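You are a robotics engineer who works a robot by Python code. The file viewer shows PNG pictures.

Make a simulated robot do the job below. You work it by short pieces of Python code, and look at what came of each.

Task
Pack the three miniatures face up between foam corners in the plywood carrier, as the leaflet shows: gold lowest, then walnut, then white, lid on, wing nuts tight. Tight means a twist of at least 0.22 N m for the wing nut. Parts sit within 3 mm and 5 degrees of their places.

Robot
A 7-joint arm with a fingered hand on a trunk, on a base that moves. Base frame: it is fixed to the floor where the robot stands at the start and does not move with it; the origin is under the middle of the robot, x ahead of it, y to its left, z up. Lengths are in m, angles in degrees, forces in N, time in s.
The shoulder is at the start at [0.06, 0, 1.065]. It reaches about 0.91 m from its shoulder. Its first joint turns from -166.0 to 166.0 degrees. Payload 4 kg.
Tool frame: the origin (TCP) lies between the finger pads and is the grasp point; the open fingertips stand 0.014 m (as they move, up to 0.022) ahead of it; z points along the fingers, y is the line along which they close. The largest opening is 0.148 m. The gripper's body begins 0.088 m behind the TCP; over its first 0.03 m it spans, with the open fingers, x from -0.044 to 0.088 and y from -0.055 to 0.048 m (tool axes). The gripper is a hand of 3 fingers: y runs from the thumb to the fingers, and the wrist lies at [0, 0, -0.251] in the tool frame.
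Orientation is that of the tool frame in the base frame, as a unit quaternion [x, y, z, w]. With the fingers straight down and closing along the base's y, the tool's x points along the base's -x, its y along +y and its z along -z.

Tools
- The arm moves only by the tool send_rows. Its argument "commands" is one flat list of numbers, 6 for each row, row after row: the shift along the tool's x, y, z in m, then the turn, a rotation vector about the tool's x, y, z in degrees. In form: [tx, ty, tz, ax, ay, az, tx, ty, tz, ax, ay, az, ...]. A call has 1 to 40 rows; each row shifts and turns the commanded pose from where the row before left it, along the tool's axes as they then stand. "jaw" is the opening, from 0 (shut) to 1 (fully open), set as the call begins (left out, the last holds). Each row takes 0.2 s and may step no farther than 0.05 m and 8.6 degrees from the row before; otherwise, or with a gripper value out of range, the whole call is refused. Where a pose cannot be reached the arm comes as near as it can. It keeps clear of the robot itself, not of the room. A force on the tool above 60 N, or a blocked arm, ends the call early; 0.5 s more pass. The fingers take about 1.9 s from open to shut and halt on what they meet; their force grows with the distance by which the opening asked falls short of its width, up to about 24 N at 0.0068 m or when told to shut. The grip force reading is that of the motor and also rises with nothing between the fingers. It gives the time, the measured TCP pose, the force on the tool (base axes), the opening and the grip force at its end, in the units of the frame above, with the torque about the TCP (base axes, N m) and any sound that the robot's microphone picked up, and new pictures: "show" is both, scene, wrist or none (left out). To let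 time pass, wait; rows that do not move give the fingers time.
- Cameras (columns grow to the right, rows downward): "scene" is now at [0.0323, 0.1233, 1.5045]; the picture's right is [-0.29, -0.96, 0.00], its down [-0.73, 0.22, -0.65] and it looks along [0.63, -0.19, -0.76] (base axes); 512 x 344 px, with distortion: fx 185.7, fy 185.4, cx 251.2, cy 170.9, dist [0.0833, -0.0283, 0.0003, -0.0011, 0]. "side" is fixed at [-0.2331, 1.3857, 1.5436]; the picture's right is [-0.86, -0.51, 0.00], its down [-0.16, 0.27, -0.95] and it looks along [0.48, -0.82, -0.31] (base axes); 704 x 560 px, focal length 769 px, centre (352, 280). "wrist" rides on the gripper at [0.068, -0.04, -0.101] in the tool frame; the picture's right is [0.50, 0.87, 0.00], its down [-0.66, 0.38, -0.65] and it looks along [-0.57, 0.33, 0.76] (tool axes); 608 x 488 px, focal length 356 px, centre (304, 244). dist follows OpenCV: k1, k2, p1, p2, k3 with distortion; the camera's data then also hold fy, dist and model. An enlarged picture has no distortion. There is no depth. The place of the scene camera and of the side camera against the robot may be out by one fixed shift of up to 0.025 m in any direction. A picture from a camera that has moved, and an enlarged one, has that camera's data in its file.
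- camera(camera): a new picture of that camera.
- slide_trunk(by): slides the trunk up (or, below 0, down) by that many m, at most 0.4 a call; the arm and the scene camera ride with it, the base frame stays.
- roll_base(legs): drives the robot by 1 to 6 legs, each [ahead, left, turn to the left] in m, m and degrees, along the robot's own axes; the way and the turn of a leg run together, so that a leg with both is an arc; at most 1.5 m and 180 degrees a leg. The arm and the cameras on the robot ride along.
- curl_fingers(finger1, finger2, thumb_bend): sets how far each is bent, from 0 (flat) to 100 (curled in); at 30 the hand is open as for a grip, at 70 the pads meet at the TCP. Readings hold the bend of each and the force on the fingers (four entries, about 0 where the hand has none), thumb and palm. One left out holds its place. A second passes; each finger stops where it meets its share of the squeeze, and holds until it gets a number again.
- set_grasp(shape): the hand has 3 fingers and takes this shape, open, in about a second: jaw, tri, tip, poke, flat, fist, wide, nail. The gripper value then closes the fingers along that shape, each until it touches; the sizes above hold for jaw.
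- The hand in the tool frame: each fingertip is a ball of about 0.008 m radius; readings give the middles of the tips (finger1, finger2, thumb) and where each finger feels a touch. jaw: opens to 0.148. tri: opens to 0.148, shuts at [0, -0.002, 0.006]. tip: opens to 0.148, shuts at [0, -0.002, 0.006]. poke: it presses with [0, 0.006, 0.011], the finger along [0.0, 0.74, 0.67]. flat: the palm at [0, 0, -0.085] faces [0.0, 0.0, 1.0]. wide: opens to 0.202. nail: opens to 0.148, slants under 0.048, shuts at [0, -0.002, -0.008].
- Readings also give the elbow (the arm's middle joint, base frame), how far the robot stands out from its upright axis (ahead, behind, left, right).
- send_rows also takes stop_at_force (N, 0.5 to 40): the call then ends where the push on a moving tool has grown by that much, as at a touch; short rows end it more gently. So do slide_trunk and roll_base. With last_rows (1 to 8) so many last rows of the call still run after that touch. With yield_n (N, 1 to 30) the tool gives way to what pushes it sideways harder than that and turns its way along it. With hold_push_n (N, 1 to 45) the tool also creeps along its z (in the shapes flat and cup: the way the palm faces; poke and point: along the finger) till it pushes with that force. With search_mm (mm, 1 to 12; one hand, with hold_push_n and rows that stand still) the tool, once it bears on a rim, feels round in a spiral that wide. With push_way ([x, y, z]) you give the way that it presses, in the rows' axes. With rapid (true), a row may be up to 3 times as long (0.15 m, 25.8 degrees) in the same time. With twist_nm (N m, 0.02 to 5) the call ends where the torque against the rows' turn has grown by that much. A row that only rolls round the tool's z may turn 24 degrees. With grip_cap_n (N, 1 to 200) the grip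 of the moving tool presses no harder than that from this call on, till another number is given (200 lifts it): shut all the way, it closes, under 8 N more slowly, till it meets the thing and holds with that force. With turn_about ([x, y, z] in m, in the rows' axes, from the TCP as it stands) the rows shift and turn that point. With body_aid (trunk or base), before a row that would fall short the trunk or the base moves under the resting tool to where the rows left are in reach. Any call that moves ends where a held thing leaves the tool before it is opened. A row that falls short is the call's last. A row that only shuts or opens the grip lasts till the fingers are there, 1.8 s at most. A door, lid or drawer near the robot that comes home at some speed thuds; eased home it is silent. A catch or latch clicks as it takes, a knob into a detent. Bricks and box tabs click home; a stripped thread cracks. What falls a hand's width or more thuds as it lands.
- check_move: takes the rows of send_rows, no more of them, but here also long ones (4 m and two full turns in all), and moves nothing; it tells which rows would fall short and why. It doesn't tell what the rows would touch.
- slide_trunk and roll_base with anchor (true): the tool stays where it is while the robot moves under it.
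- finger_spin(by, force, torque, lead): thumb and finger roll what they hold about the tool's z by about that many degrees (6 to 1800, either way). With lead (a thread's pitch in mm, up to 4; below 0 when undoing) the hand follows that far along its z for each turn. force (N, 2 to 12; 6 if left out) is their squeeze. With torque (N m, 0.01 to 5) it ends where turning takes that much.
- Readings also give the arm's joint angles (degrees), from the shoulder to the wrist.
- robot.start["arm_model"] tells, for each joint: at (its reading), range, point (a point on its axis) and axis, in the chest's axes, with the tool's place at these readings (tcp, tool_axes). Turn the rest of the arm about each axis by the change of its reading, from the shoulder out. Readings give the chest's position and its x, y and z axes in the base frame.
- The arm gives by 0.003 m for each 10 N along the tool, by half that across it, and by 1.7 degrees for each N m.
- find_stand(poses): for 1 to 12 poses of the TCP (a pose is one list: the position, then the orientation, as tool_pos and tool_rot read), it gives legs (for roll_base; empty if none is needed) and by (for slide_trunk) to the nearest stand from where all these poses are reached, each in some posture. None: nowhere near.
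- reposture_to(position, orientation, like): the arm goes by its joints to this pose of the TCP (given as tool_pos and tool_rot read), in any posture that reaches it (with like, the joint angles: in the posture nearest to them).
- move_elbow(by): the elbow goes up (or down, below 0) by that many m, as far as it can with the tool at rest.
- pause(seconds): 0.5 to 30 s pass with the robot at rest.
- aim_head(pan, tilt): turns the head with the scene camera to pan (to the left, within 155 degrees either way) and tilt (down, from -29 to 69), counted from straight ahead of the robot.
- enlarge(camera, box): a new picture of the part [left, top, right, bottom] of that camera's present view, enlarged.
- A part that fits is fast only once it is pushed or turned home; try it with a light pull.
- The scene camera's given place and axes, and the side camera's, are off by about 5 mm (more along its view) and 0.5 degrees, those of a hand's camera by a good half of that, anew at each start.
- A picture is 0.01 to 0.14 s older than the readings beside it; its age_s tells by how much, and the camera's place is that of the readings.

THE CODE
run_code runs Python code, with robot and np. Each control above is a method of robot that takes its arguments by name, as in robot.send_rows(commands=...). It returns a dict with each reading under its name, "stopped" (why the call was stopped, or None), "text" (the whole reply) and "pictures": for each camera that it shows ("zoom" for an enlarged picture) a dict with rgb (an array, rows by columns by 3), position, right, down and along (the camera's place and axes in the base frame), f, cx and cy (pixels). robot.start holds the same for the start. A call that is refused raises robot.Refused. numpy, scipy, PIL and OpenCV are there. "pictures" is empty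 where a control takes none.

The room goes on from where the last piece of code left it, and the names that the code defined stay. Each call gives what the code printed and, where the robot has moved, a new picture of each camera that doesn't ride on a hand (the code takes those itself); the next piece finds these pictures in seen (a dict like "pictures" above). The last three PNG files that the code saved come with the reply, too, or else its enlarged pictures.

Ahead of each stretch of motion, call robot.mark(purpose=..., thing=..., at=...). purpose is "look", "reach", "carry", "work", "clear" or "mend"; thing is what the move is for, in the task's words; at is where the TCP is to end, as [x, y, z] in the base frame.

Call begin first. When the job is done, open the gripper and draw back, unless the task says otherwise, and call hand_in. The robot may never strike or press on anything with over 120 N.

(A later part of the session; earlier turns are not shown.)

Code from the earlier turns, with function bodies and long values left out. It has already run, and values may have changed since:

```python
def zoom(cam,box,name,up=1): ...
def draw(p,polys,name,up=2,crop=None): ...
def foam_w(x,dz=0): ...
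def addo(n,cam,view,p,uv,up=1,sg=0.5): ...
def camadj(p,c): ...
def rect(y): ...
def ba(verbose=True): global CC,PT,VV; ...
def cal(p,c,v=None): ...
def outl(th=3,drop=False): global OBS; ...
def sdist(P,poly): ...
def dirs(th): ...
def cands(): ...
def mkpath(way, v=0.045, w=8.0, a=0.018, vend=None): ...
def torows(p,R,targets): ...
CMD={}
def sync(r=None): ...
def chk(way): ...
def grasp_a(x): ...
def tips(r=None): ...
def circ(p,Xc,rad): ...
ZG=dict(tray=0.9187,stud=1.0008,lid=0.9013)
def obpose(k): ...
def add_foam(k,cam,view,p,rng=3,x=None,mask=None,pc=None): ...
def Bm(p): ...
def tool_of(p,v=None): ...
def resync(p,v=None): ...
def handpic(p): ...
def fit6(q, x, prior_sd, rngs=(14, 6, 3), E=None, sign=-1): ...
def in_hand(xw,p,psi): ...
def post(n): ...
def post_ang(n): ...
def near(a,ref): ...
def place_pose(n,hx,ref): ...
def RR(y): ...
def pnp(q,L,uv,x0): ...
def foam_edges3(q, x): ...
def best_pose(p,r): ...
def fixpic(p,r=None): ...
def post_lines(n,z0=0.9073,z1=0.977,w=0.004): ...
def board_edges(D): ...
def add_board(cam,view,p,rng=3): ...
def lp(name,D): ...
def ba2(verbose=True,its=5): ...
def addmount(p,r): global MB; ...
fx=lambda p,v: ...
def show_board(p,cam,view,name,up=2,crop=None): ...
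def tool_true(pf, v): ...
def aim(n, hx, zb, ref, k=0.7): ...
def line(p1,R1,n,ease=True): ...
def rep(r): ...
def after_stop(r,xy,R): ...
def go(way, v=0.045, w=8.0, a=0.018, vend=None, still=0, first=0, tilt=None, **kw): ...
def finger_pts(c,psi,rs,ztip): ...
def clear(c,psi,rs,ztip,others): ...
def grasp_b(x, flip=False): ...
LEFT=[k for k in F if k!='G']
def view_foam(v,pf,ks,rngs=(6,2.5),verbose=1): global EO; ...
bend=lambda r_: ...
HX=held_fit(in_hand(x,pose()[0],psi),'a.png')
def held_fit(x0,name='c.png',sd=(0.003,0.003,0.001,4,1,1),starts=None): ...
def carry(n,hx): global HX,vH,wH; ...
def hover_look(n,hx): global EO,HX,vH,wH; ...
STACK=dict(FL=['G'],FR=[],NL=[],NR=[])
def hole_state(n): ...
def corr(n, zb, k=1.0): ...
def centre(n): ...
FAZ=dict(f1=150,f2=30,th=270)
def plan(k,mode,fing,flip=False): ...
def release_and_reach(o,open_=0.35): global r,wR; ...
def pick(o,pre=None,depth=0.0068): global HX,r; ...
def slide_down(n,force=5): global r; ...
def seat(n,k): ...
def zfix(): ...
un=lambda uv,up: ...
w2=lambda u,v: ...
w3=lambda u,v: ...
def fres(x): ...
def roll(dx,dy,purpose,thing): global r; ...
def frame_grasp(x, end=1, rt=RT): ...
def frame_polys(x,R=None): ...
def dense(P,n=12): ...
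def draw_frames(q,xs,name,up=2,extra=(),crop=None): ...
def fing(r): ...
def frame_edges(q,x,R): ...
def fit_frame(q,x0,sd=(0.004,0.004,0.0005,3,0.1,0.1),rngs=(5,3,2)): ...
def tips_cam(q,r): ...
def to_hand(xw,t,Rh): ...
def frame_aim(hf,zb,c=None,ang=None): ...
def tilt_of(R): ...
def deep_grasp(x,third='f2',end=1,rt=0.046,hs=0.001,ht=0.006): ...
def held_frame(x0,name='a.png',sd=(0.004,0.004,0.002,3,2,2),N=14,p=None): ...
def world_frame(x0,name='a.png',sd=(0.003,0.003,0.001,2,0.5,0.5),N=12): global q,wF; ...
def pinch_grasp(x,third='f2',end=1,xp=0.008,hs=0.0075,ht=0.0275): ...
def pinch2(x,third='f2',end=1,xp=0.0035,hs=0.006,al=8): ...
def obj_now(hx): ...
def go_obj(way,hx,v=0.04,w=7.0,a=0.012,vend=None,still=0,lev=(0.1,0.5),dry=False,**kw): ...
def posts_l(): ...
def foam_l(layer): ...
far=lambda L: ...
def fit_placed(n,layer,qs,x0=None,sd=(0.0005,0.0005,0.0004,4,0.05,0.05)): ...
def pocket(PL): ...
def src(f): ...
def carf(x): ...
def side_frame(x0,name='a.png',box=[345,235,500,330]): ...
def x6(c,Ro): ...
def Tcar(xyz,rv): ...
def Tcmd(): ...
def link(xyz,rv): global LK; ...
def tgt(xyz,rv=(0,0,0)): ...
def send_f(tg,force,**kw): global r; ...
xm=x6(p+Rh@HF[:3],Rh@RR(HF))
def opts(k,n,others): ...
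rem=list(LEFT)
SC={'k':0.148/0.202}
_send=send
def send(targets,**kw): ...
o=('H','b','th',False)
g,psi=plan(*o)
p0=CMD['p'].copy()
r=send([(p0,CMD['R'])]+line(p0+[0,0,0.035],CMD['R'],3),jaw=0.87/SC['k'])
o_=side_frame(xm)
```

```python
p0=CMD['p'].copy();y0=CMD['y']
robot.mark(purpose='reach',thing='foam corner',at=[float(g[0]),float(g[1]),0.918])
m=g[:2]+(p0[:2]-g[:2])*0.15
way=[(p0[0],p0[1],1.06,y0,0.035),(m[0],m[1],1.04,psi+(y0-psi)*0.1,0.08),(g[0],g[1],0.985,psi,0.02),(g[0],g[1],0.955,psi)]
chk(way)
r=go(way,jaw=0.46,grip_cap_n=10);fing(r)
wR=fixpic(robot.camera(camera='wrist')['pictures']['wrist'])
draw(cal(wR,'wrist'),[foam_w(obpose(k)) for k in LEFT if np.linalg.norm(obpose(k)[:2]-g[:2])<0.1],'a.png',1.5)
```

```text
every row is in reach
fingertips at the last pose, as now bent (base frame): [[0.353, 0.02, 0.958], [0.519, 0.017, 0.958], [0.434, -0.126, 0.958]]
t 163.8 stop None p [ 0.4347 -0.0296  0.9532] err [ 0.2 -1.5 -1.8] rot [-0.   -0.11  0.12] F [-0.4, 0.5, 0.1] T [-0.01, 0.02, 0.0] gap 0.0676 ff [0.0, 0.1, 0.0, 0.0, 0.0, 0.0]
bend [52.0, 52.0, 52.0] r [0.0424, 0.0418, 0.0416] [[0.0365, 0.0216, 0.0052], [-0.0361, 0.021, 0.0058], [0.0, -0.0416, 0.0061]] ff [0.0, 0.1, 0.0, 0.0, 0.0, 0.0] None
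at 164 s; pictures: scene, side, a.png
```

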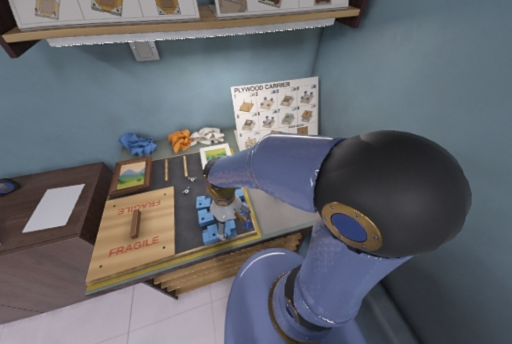

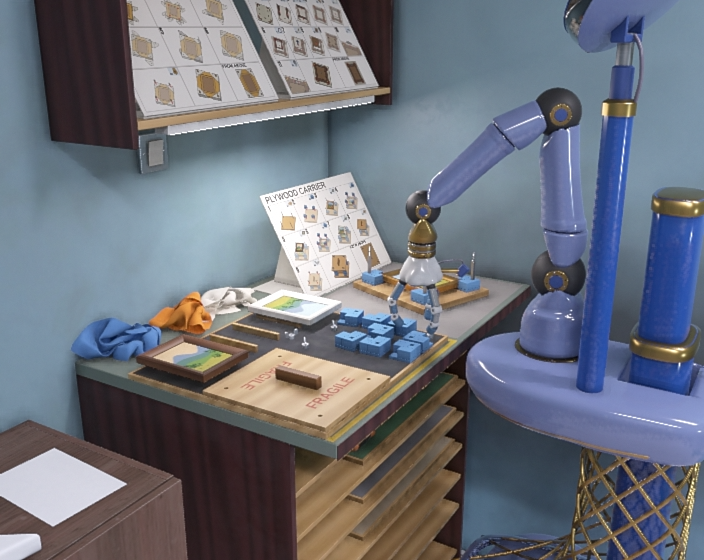

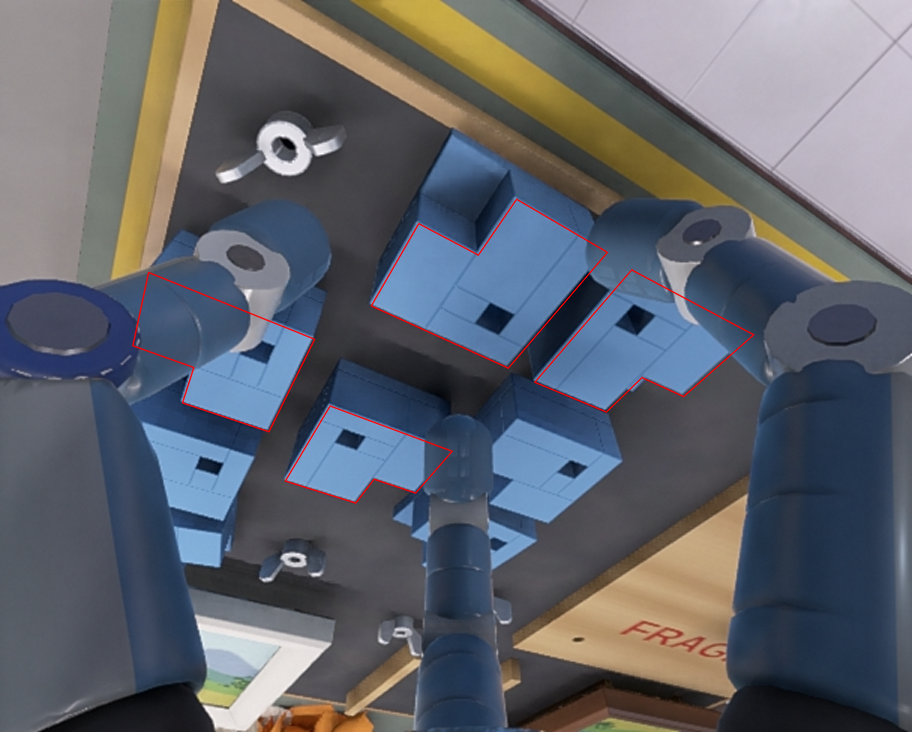

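```python
WP={'H':wR}
ok=pick(o);print(ok)
```

```text
view [ 0.3  0.6 -0.1 -0.3  0.4  0.5] err [ 0.6 -1.  -1.3]
t 164.9 stop None p [ 0.4343 -0.028   0.9176] err [ 0.3 -0.6 -0.5] rot [-0.   -0.11  0.11] F [0.5, 0.5, 0.9] T [0.01, 0.01, 0.01] gap 0.0676 ff [0.0, 0.0, 0.0, 0.0, 0.0, 0.0]
gap 0.0391 ff [2.8, 2.8, 0.1, 0.0, 1.2, 0.0] [[0.0308, 0.0182, 0.0064], [-0.0307, 0.0184, 0.0065], [0.0006, -0.0246, 0.0055]]
held [11.12 16.98  0.  ] [-180.53    0.07    0.4 ] 89 0.16
expected [11.2 17.7  0.5] -179.99999999999997
True
at 166 s; pictures: scene, side, c.png
```

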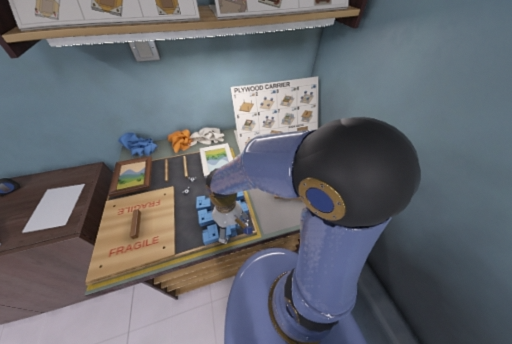

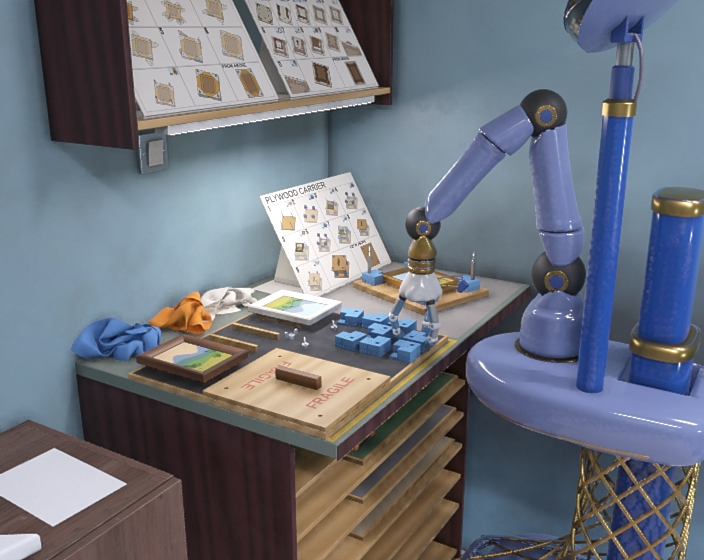

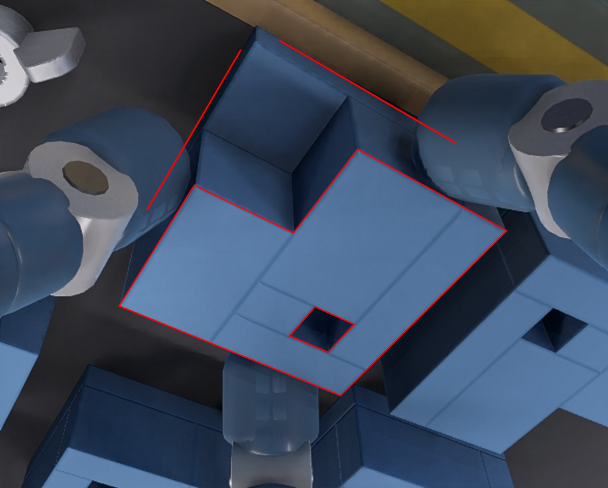

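```python
carry('FL',HX)
```

```text
t 169.8 stop None p [ 0.7238 -0.3577  1.0316] err [ 0.8 -1.9  1.3] rot [ 0.11 -0.02  0.1 ] F [0.0, 1.0, 0.0] T [-0.04, -0.04, -0.01] gap 0.0379 ff [2.8, 2.7, 0.0, 0.0, 0.8, 0.1]
wrist [-0.97 -1.53  1.16 -1.14  5.56  1.42] [0.31 1.87 2.14 0.65 0.75 0.62]
h8 [ 0.42  0.02 -0.03 -0.    0.34  0.33] res 0.11
{'tray': 0.9182, 'stud': 1.0002, 'lid': 0.901} {'a': 0.01408, 'b': 0.03608, 'n': 0.01706, 'h': 0.00448, 'La': 0.21601, 'Lb': 0.17613, 'mb': 0.0315, 'Hs': 0.10042} car [  0.6074  -0.3885   1.0002 -20.4468]
held [11.4  17.79 -0.23] [-181.07   -0.02    0.4 ] 84 0.34
board pts 56 hole-post mm [ 0.56 -0.56  6.62] ang 359.5158576290337 lean [ 0.3478 -0.2615]
at 170 s; pictures: scene, side, b.png, a.png
```

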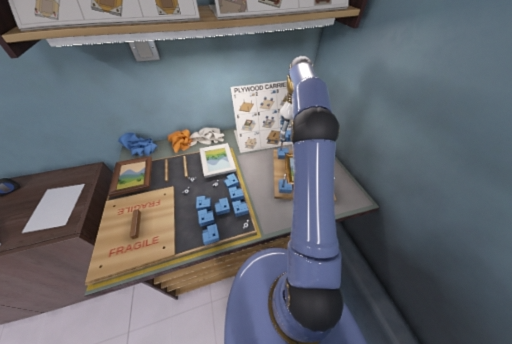

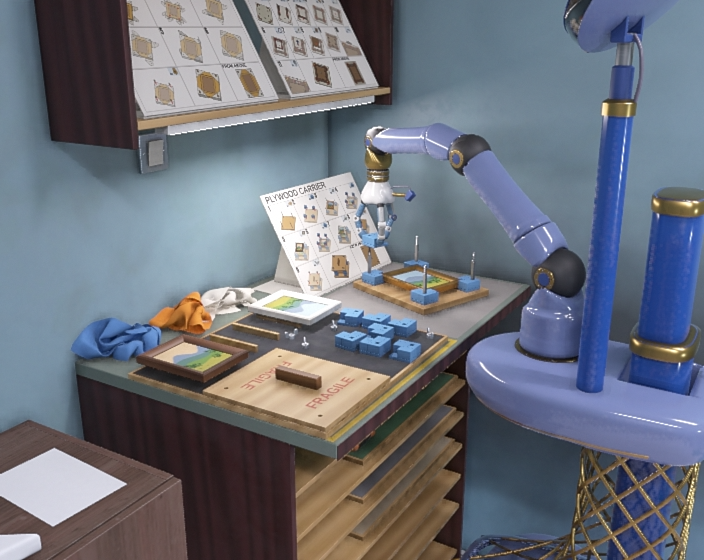

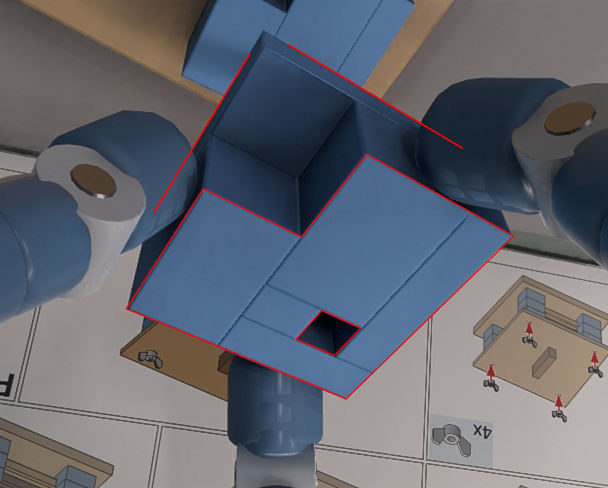

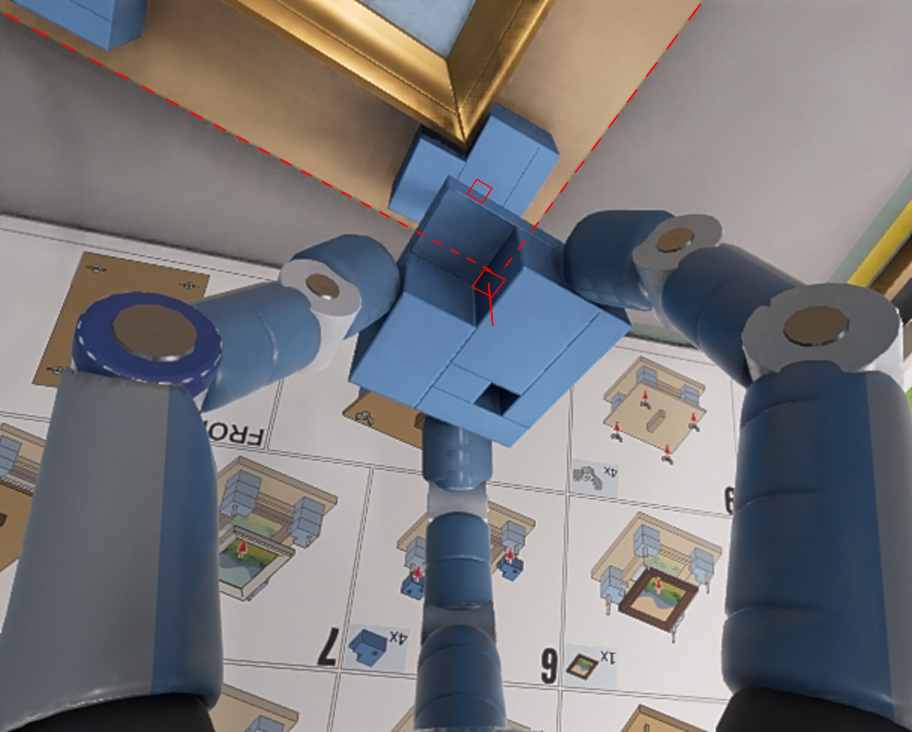

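```python
ok=seat('FL','H');print(ok,STACK);zoom('side',[345,235,500,330],'a.png',1)
```

```text
t 173.8 stop None p [ 0.7235 -0.3567  0.9477] err [ 1.  -1.4  1. ] rot [ 0.22 -0.3   0.08] F [-0.6, 1.1, 5.0] T [0.08, 0.01, 0.01] gap 0.038 ff [3.7, 3.4, 0.1, 0.0, 0.9, 0.0]
held [11.36 18.02  3.21] [-180.7    -0.53    0.76] 60 0.33
top above its place mm 0.8 xy [0.8 0.2] ang 0.4 lean [0.3054 0.2354]
True {'FL': ['G', 'H'], 'FR': ['A'], 'NL': ['B'], 'NR': ['C']}
at 174 s; pictures: scene, side, c.png, a.png
```

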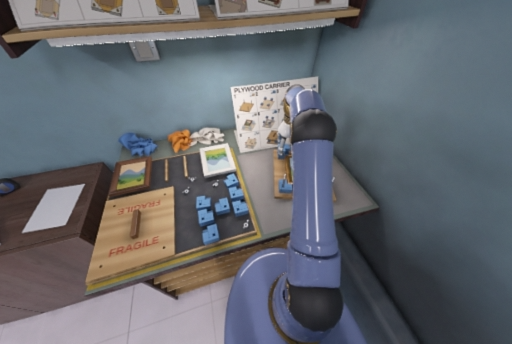

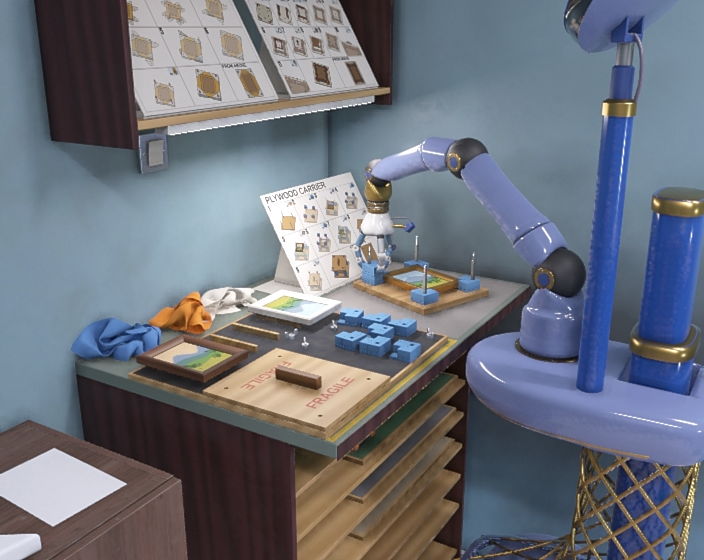

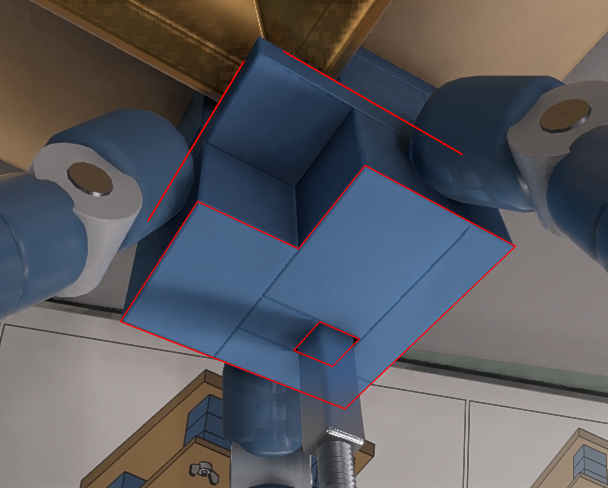

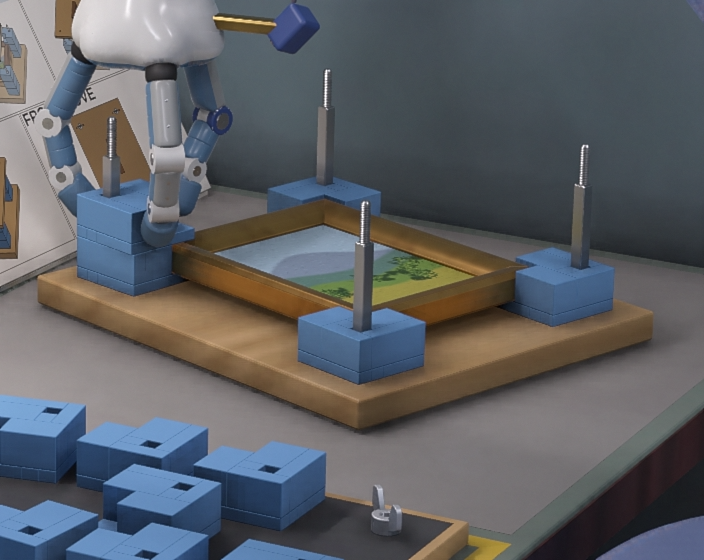

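```python
o=('D','a','f1');release_and_reach(o,0.46);WP['D']=wR
z=robot.enlarge(camera='side',box=[345,235,500,330])['pictures']['zoom'];qs=cal(z,'side','side0');x=fit_placed('FL',1,[qs]);draw(qs,[foam_w(x)],'b.png',1.5)
```

```text
t 179.0 stop None p [0.4297 0.0323 0.9553] err [-0.2 -1.1  0.3] rot [0.09 0.07 0.38] F [0.1, -0.7, -0.8] T [-0.03, 0.02, 0.0] gap 0.0677 ff [0.0, 0.0, 0.0, 0.1, 0.0, 0.0]
FL off mm [ 0.21  0.31 -0.11] ang 2.3 44
at 179 s; pictures: scene, side, a.png, b.png
```

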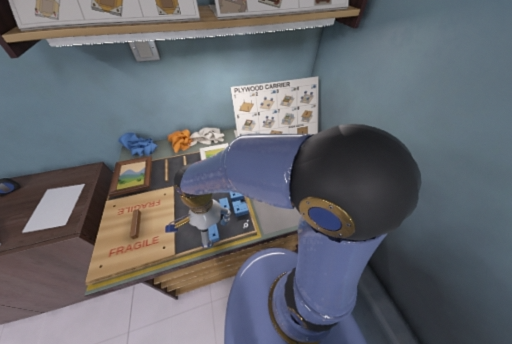

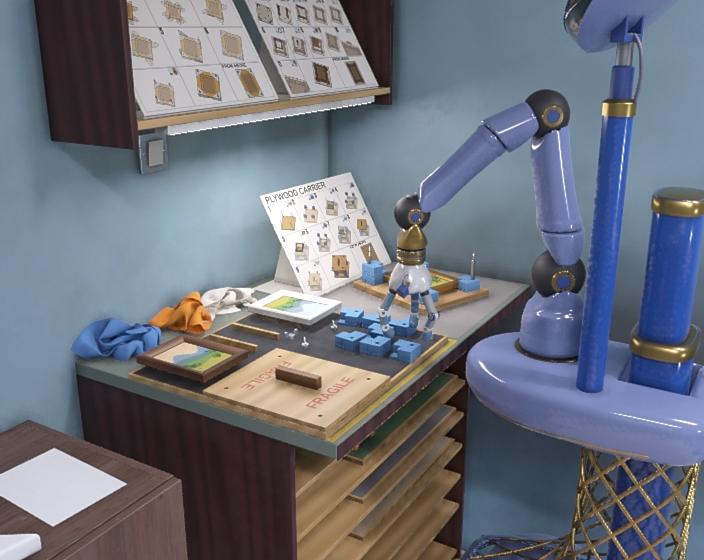

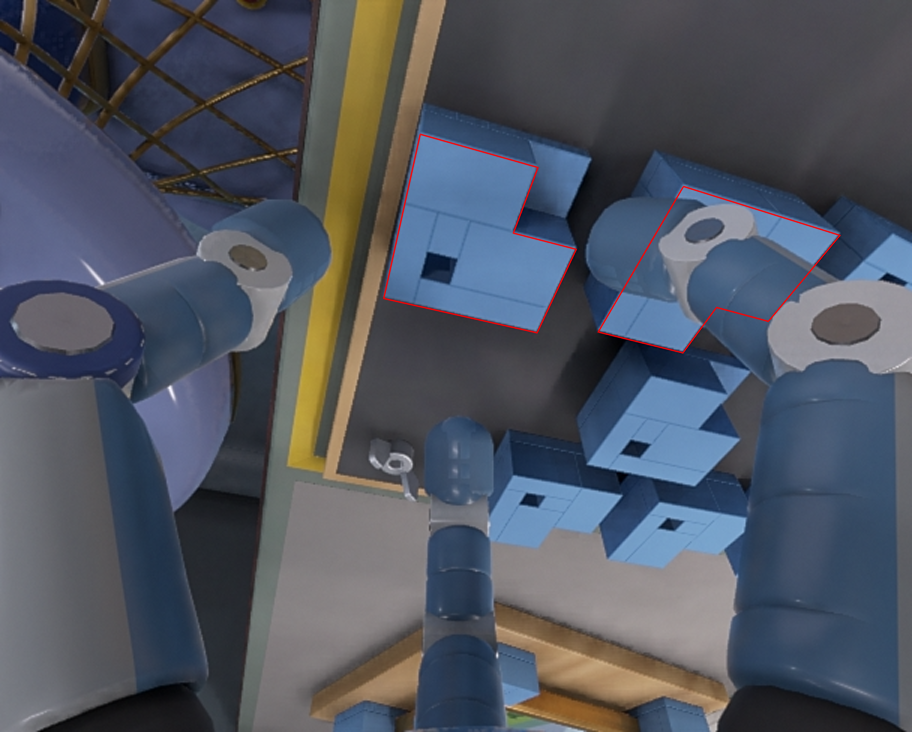

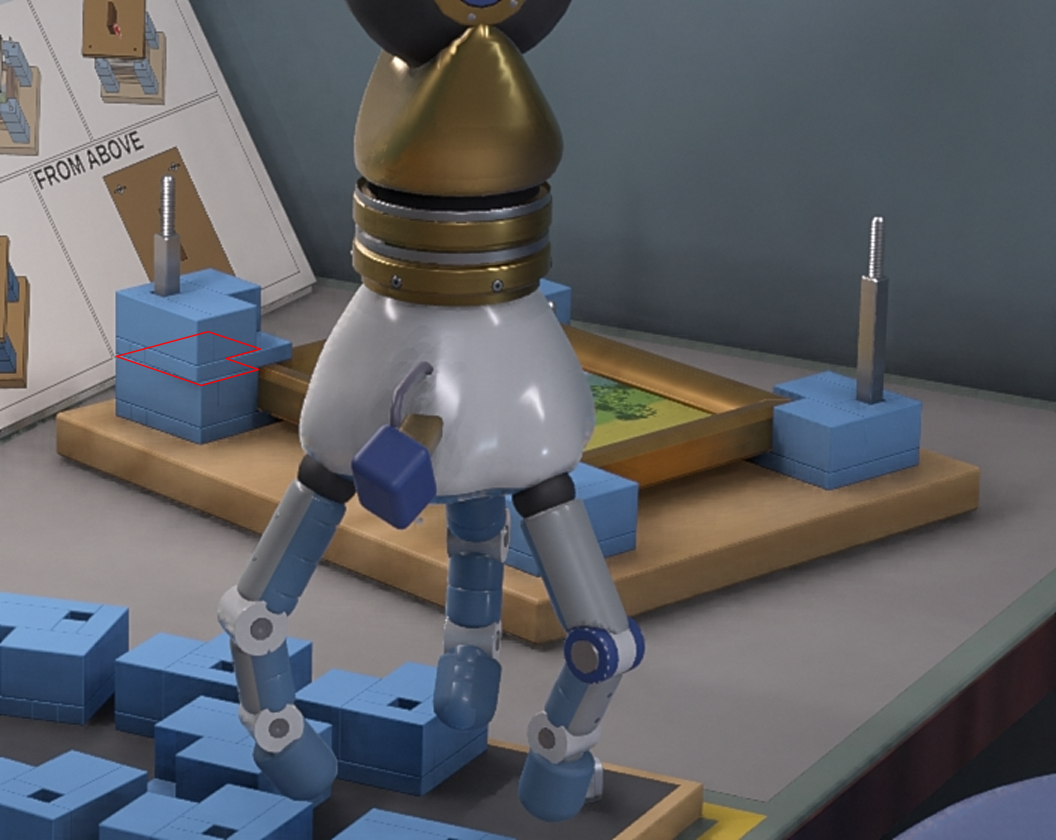

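```python
x=fit_placed('FL',2,[qs])
ok=pick(o,pre=0.35);print(ok)
if ok: carry('FR',HX)
```

```text
FL off mm [0.93 0.15 1.39] ang 1.0 65
view [ 0.2  0.3  0.2 -0.3 -0.   0.2] err [ 0.2 -1.8  0.8]
t 180.2 stop None p [0.4297 0.0323 0.9162] err [-0.  -2.7 -0.8] rot [0.09 0.07 0.35] F [0.5, -0.5, -0.8] T [-0.03, 0.02, 0.01] gap 0.0503 ff [0.0, 0.1, 0.0, 0.1, 0.1, 0.0]
gap 0.038 ff [7.6, 7.0, 0.0, 0.1, 7.4, 0.0] [[0.0234, 0.0128, 0.0055], [-0.0208, 0.0122, 0.0047], [0.0003, -0.0245, 0.0053]]
held [ 5.25 -3.47  1.93] [103.93  -0.13  -0.19] 84 0.21
expected [ 5.  -3.7  1.7] 105.0
True
t 185.7 stop None p [ 0.6769 -0.5049  1.0279] err [ 1.4 -2.  -0.5] rot [ 0.19 -0.18 -0.07] F [-0.3, -0.2, 0.5] T [0.0, -0.01, 0.03] gap 0.0378 ff [9.2, 5.8, 0.0, 0.0, 6.7, 0.0]
wrist [-0.85 -1.44  1.08 -1.18  5.45  1.49] [0.28 1.87 2.14 0.64 0.71 0.57]
h10 [ 0.06  0.14 -0.03 -0.13  0.11  0.06] res 0.15
{'tray': 0.9182, 'stud': 1.0003, 'lid': 0.9011} {'a': 0.01408, 'b': 0.03609, 'n': 0.01706, 'h': 0.00448, 'La': 0.21606, 'Lb': 0.17615, 'mb': 0.03151, 'Hs': 0.10044} car [  0.6074  -0.3884   1.0003 -20.4519]
held [ 5.23 -3.24  1.81] [104.27  -0.8    0.22] 74 0.38
board pts 19 hole-post mm [ 1.29 -1.71  4.49] ang 0.32827308408796796 lean [0.4776 0.379 ]
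at 186 s; pictures: scene, side, c.png, b.png, a.png
```

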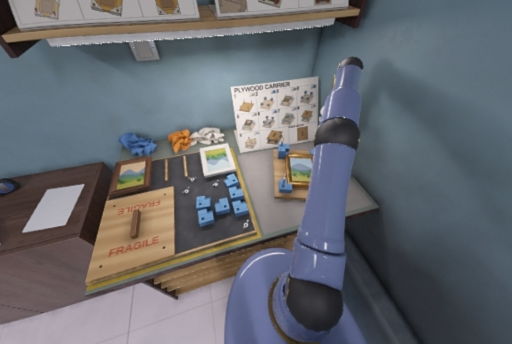

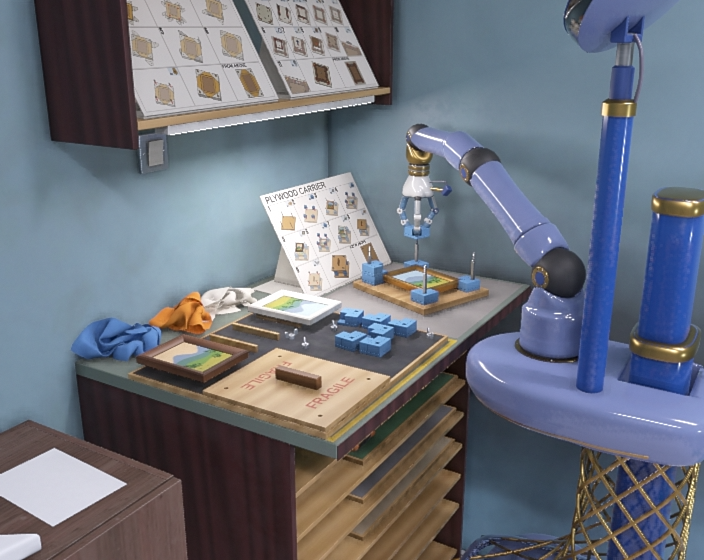

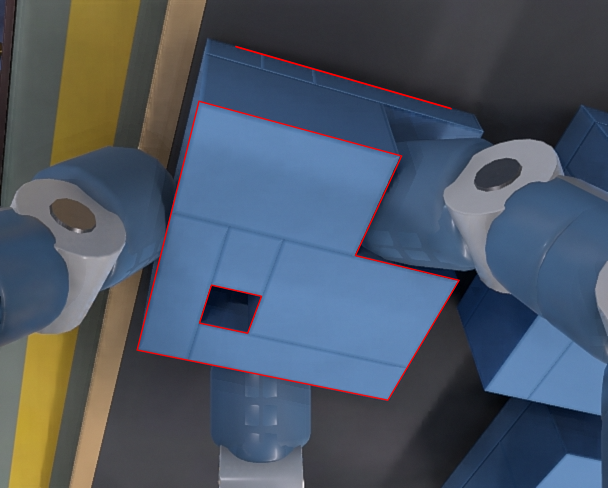

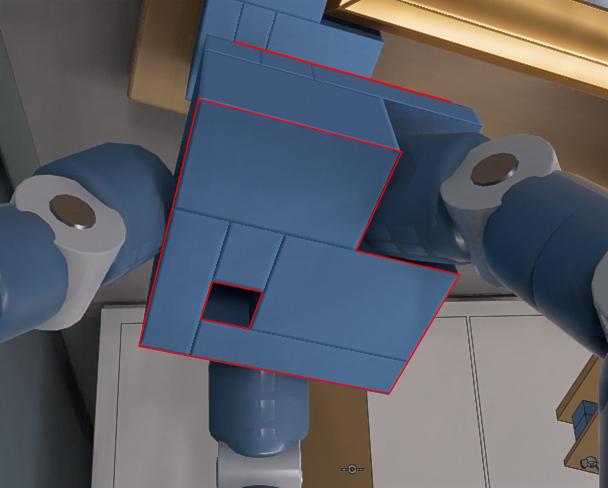

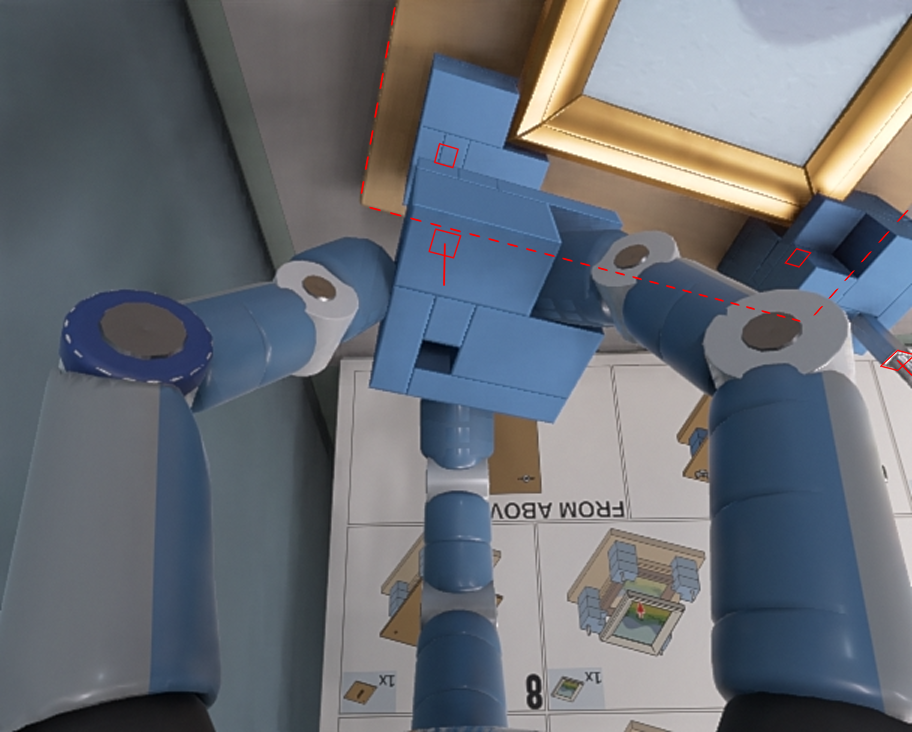

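```python
ok=seat('FR','D');print(ok,STACK);zoom('side',[345,235,500,330],'a.png',1)
```

```text
t 190.2 stop stopped in row 18: the force on the tool changed by as much as was asked; the commanded pose now lies on the row's line, as far along as the tool got p [ 0.6764 -0.5029  0.9494] err [ 2.3 -1.6  0. ] rot [0.21 0.1  0.26] F [-0.6, 0.0, 1.8] T [-0.02, 0.01, -0.01] gap 0.0379 ff [10.7, 6.5, 0.1, 0.0, 8.1, 0.1]
held [ 5.68 -2.89  0.98] [104.84  -0.12   0.72] 62 0.28
top above its place mm 0.0 xy [1.6 0.2] ang 0.8 lean [ 0.3851 -0.8202]
True {'FL': ['G', 'H'], 'FR': ['A', 'D'], 'NL': ['B'], 'NR': ['C']}
at 190 s; pictures: scene, side, c.png, a.png
```

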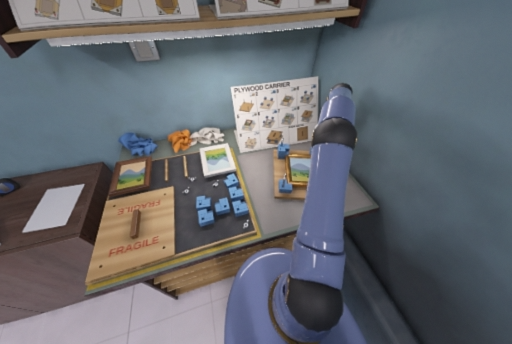

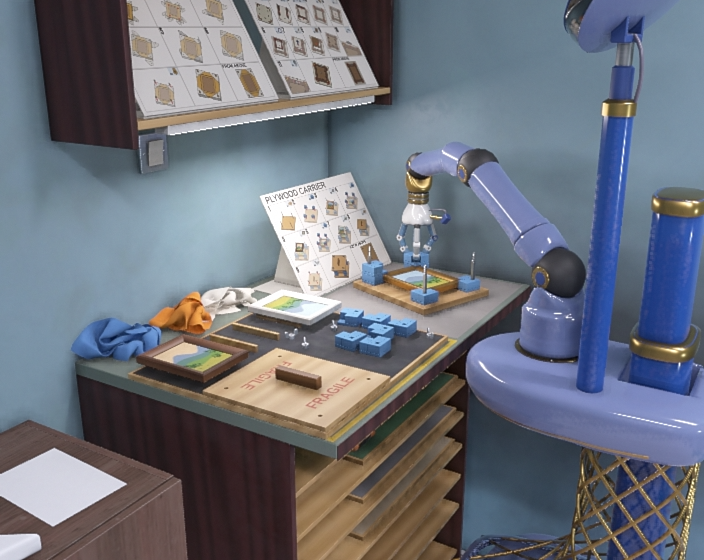

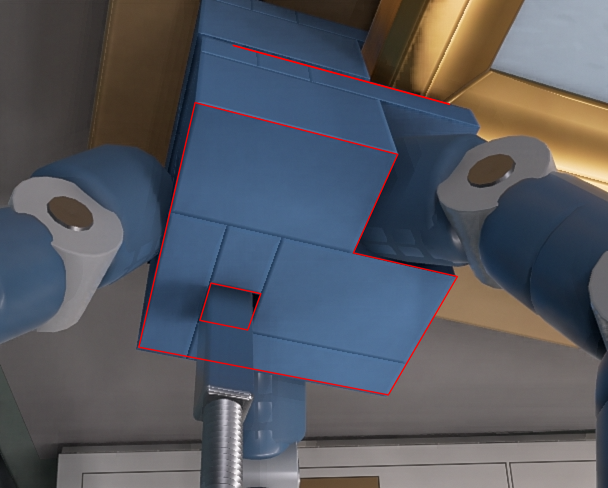

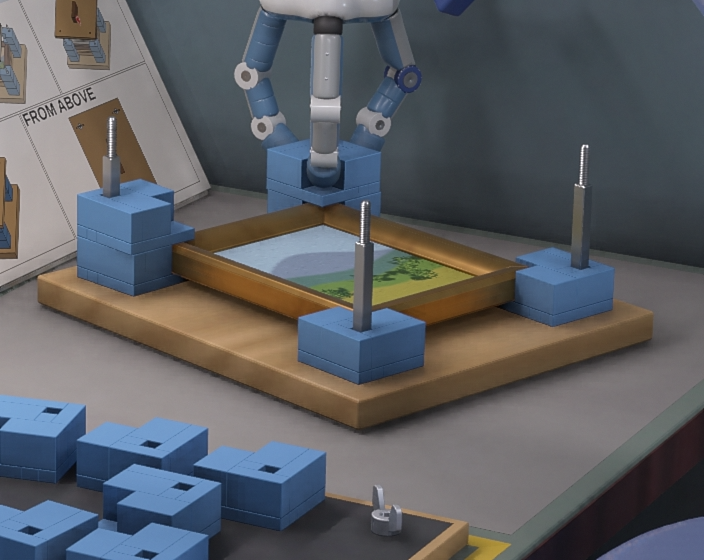

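```python
o=('E','a','f2');release_and_reach(o,0.35);WP['E']=wR
z=robot.enlarge(camera='side',box=[345,235,500,330])['pictures']['zoom'];qs=cal(z,'side','side0');x=fit_placed('FR',2,[qs]);draw(qs,[foam_w(x)],'b.png',1.2)
g,psi=plan(*o)
for j in (0.34,0.32,0.30):
    for dp in (0.0068,0.0055): print(j,dp,clear(g,psi,[0.074*j+0.008]*3,ZG['tray']-dp,['F','I','E']))
```

```text
t 195.8 stop None p [0.5    0.049  0.9554] err [ 0.9 -2.7  0.4] rot [-0.21 -0.27  0.23] F [0.5, 0.3, -0.4] T [-0.01, 0.02, 0.0] gap 0.0526 ff [0.0, 0.0, 0.1, 0.1, 0.0, 0.0]
FR off mm [0.03 0.03 1.65] ang -1.1 69
0.34 0.0068 {(0, 'E'): np.float64(4.3), (1, 'F'): np.float64(0.5), (1, 'I'): np.float64(4.2), (1, 'E'): np.float64(2.6), (2, 'E'): np.float64(4.3)}
0.34 0.0055 {(0, 'E'): np.float64(4.3), (1, 'F'): np.float64(1.0), (1, 'I'): np.float64(4.8), (1, 'E'): np.float64(2.6), (2, 'E'): np.float64(4.3)}
0.32 0.0068 {(0, 'E'): np.float64(2.9), (1, 'F'): np.float64(1.1), (1, 'I'): np.float64(4.8), (1, 'E'): np.float64(1.6), (2, 'E'): np.float64(2.9)}
0.32 0.0055 {(0, 'E'): np.float64(2.9), (1, 'F'): np.float64(1.5), (1, 'I'): np.float64(5.5), (1, 'E'): np.float64(1.6), (2, 'E'): np.float64(2.9)}
0.3 0.0068 {(0, 'E'): np.float64(1.4), (1, 'F'): np.float64(1.6), (1, 'I'): np.float64(5.5), (1, 'E'): np.float64(0.5), (2, 'E'): np.float64(1.4)}
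0.3 0.0055 {(0, 'E'): np.float64(1.4), (1, 'F'): np.float64(2.2), (1, 'E'): np.float64(0.5), (2, 'E'): np.float64(1.4)}
at 196 s; pictures: scene, side, a.png, b.png
```

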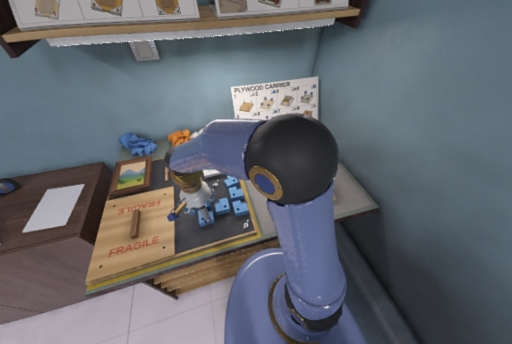

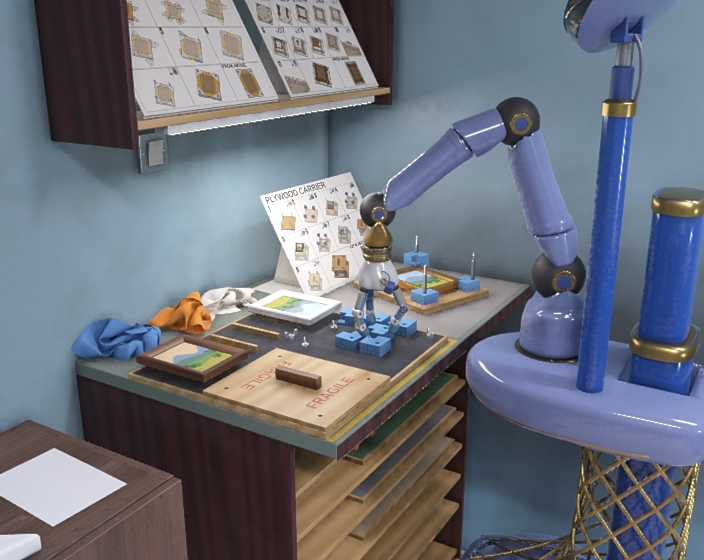

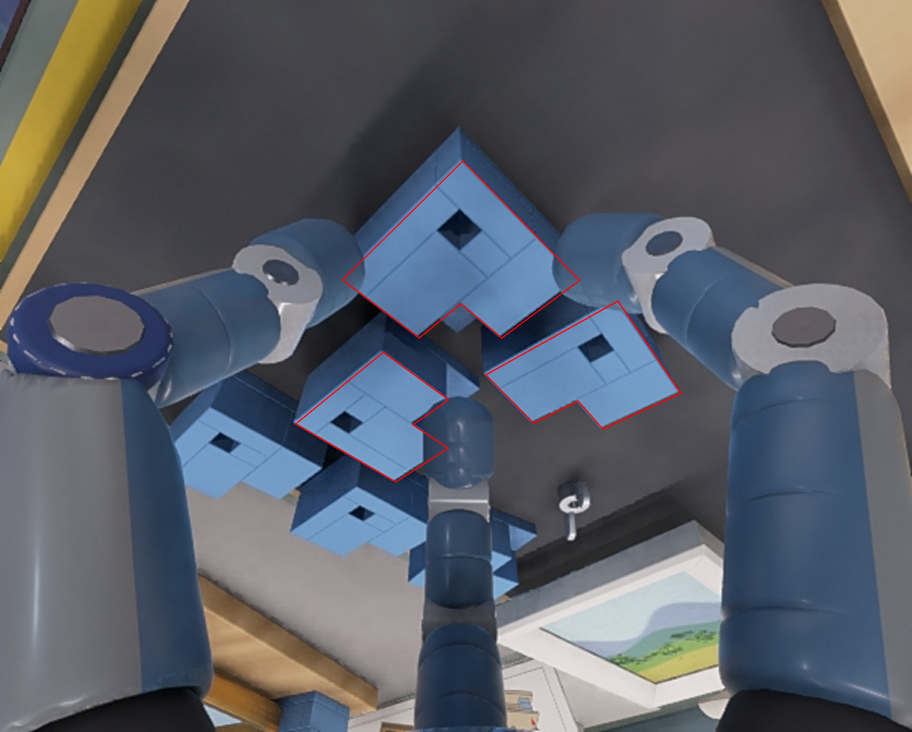

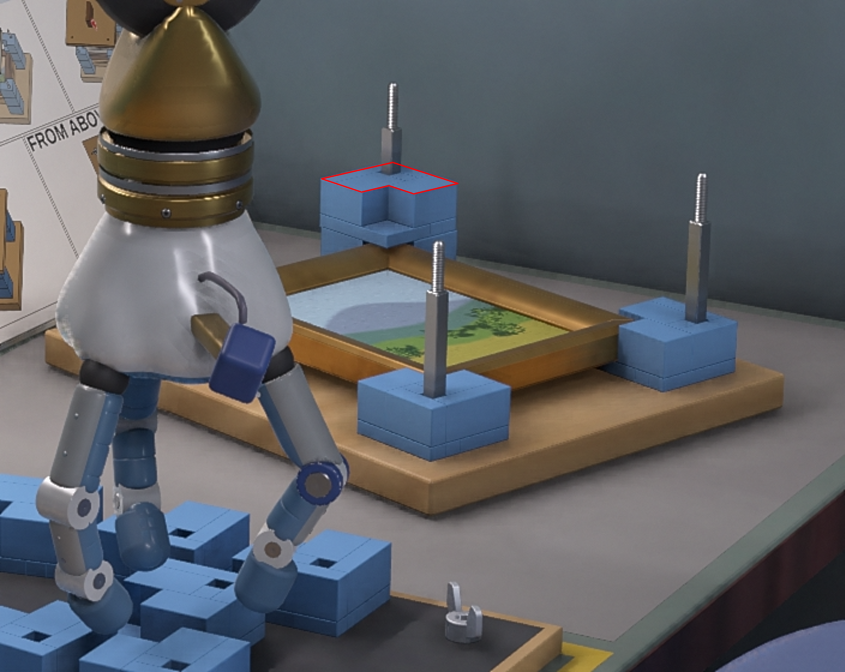

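```python
zoom('side',[440,280,490,320],'a.png',1.3);zoom('side',[395,250,445,290],'b.png',1.3)
for n in ('NL','NR'): fit_placed(n,1,[qs])
```

```text
NL off mm [0.59 0.36 0.55] ang 0.6 45
NR off mm [-0.16 -0.04  0.62] ang -1.0 55
at 196 s; pictures: a.png, b.png
```

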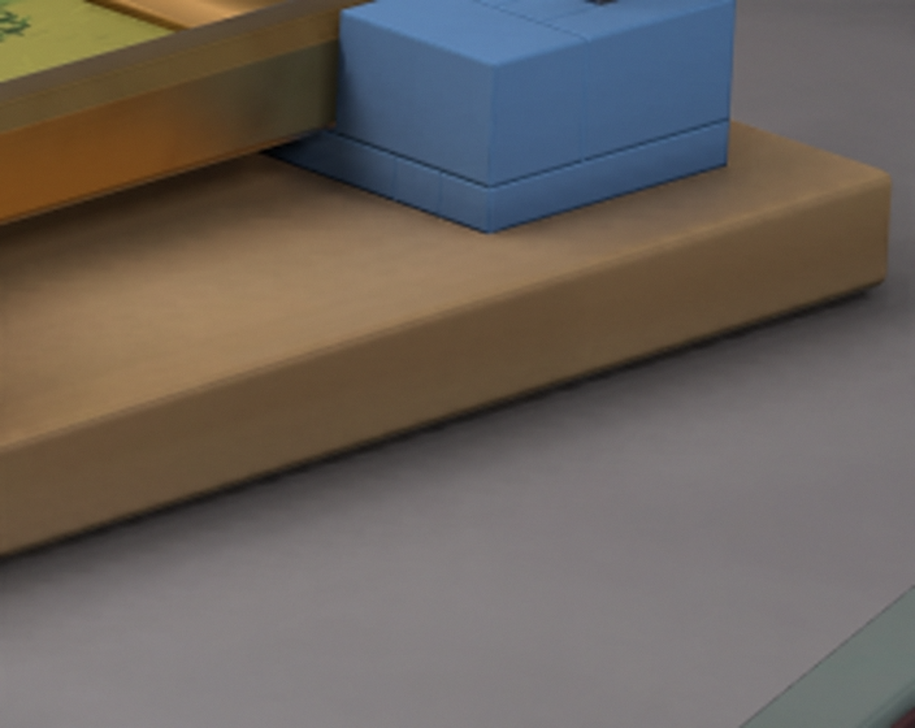

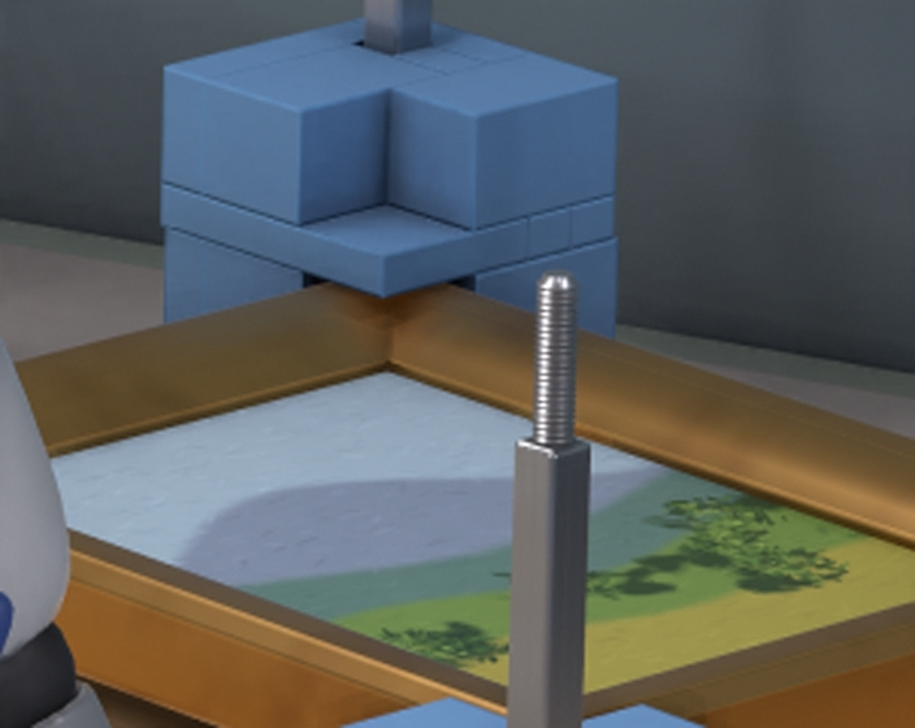

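```python
ok=pick(o,pre=0.325,depth=0.0062);print(ok)
if ok: carry('NL',HX)
```

```text
view [ 0.6  0.5 -0.4 -0.3  0.7 -0.2] err [ 1.6 -2.   1.5]
t 197.1 stop None p [0.4993 0.0525 0.9188] err [ 1.6 -0.8  1.6] rot [-0.21 -0.27  0.23] F [0.0, -0.1, 0.6] T [-0.04, 0.01, 0.02] gap 0.0484 ff [0.0, 0.0, 0.0, 0.0, 0.1, 0.0]
gap 0.0377 ff [5.5, 6.0, 0.0, 0.0, 5.9, 0.1] [[0.0216, 0.0131, 0.0048], [-0.0219, 0.0117, 0.0047], [-0.0006, -0.0252, 0.0052]]
held [-5.15 -2.82  1.5 ] [-15.52  -0.27   1.03] 78 0.21
expected [-5.3 -4.1 -0.4] -15.0
True
t 201.8 stop None p [ 0.5404 -0.2762  1.03  ] err [ 1.1 -2.7  1.3] rot [-0.01 -0.16 -0.03] F [0.0, -0.1, -0.2] T [-0.05, -0.02, -0.03] gap 0.0374 ff [5.6, 7.0, 0.0, 0.0, 6.4, 0.0]
wrist [-0.88 -1.52  1.11 -1.01  5.66  1.31] [0.27 1.86 2.14 0.62 0.69 0.56]
h12 [ 0.   -0.43  0.15  0.69 -0.02 -0.02] res 0.11
{'tray': 0.9181, 'stud': 1.0002, 'lid': 0.9009} {'a': 0.01408, 'b': 0.03609, 'n': 0.01706, 'h': 0.00448, 'La': 0.21605, 'Lb': 0.17616, 'mb': 0.03151, 'Hs': 0.10043} car [  0.6074  -0.3885   1.0002 -20.4407]
held [-5.08 -2.92  1.63] [-15.35  -0.71   0.54] 68 0.32
board pts 45 hole-post mm [ 0.59 -2.05  5.98] ang 0.12388629202484935 lean [ 0.5096 -0.6266]
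at 202 s; pictures: scene, side, c.png, b.png, a.png
```

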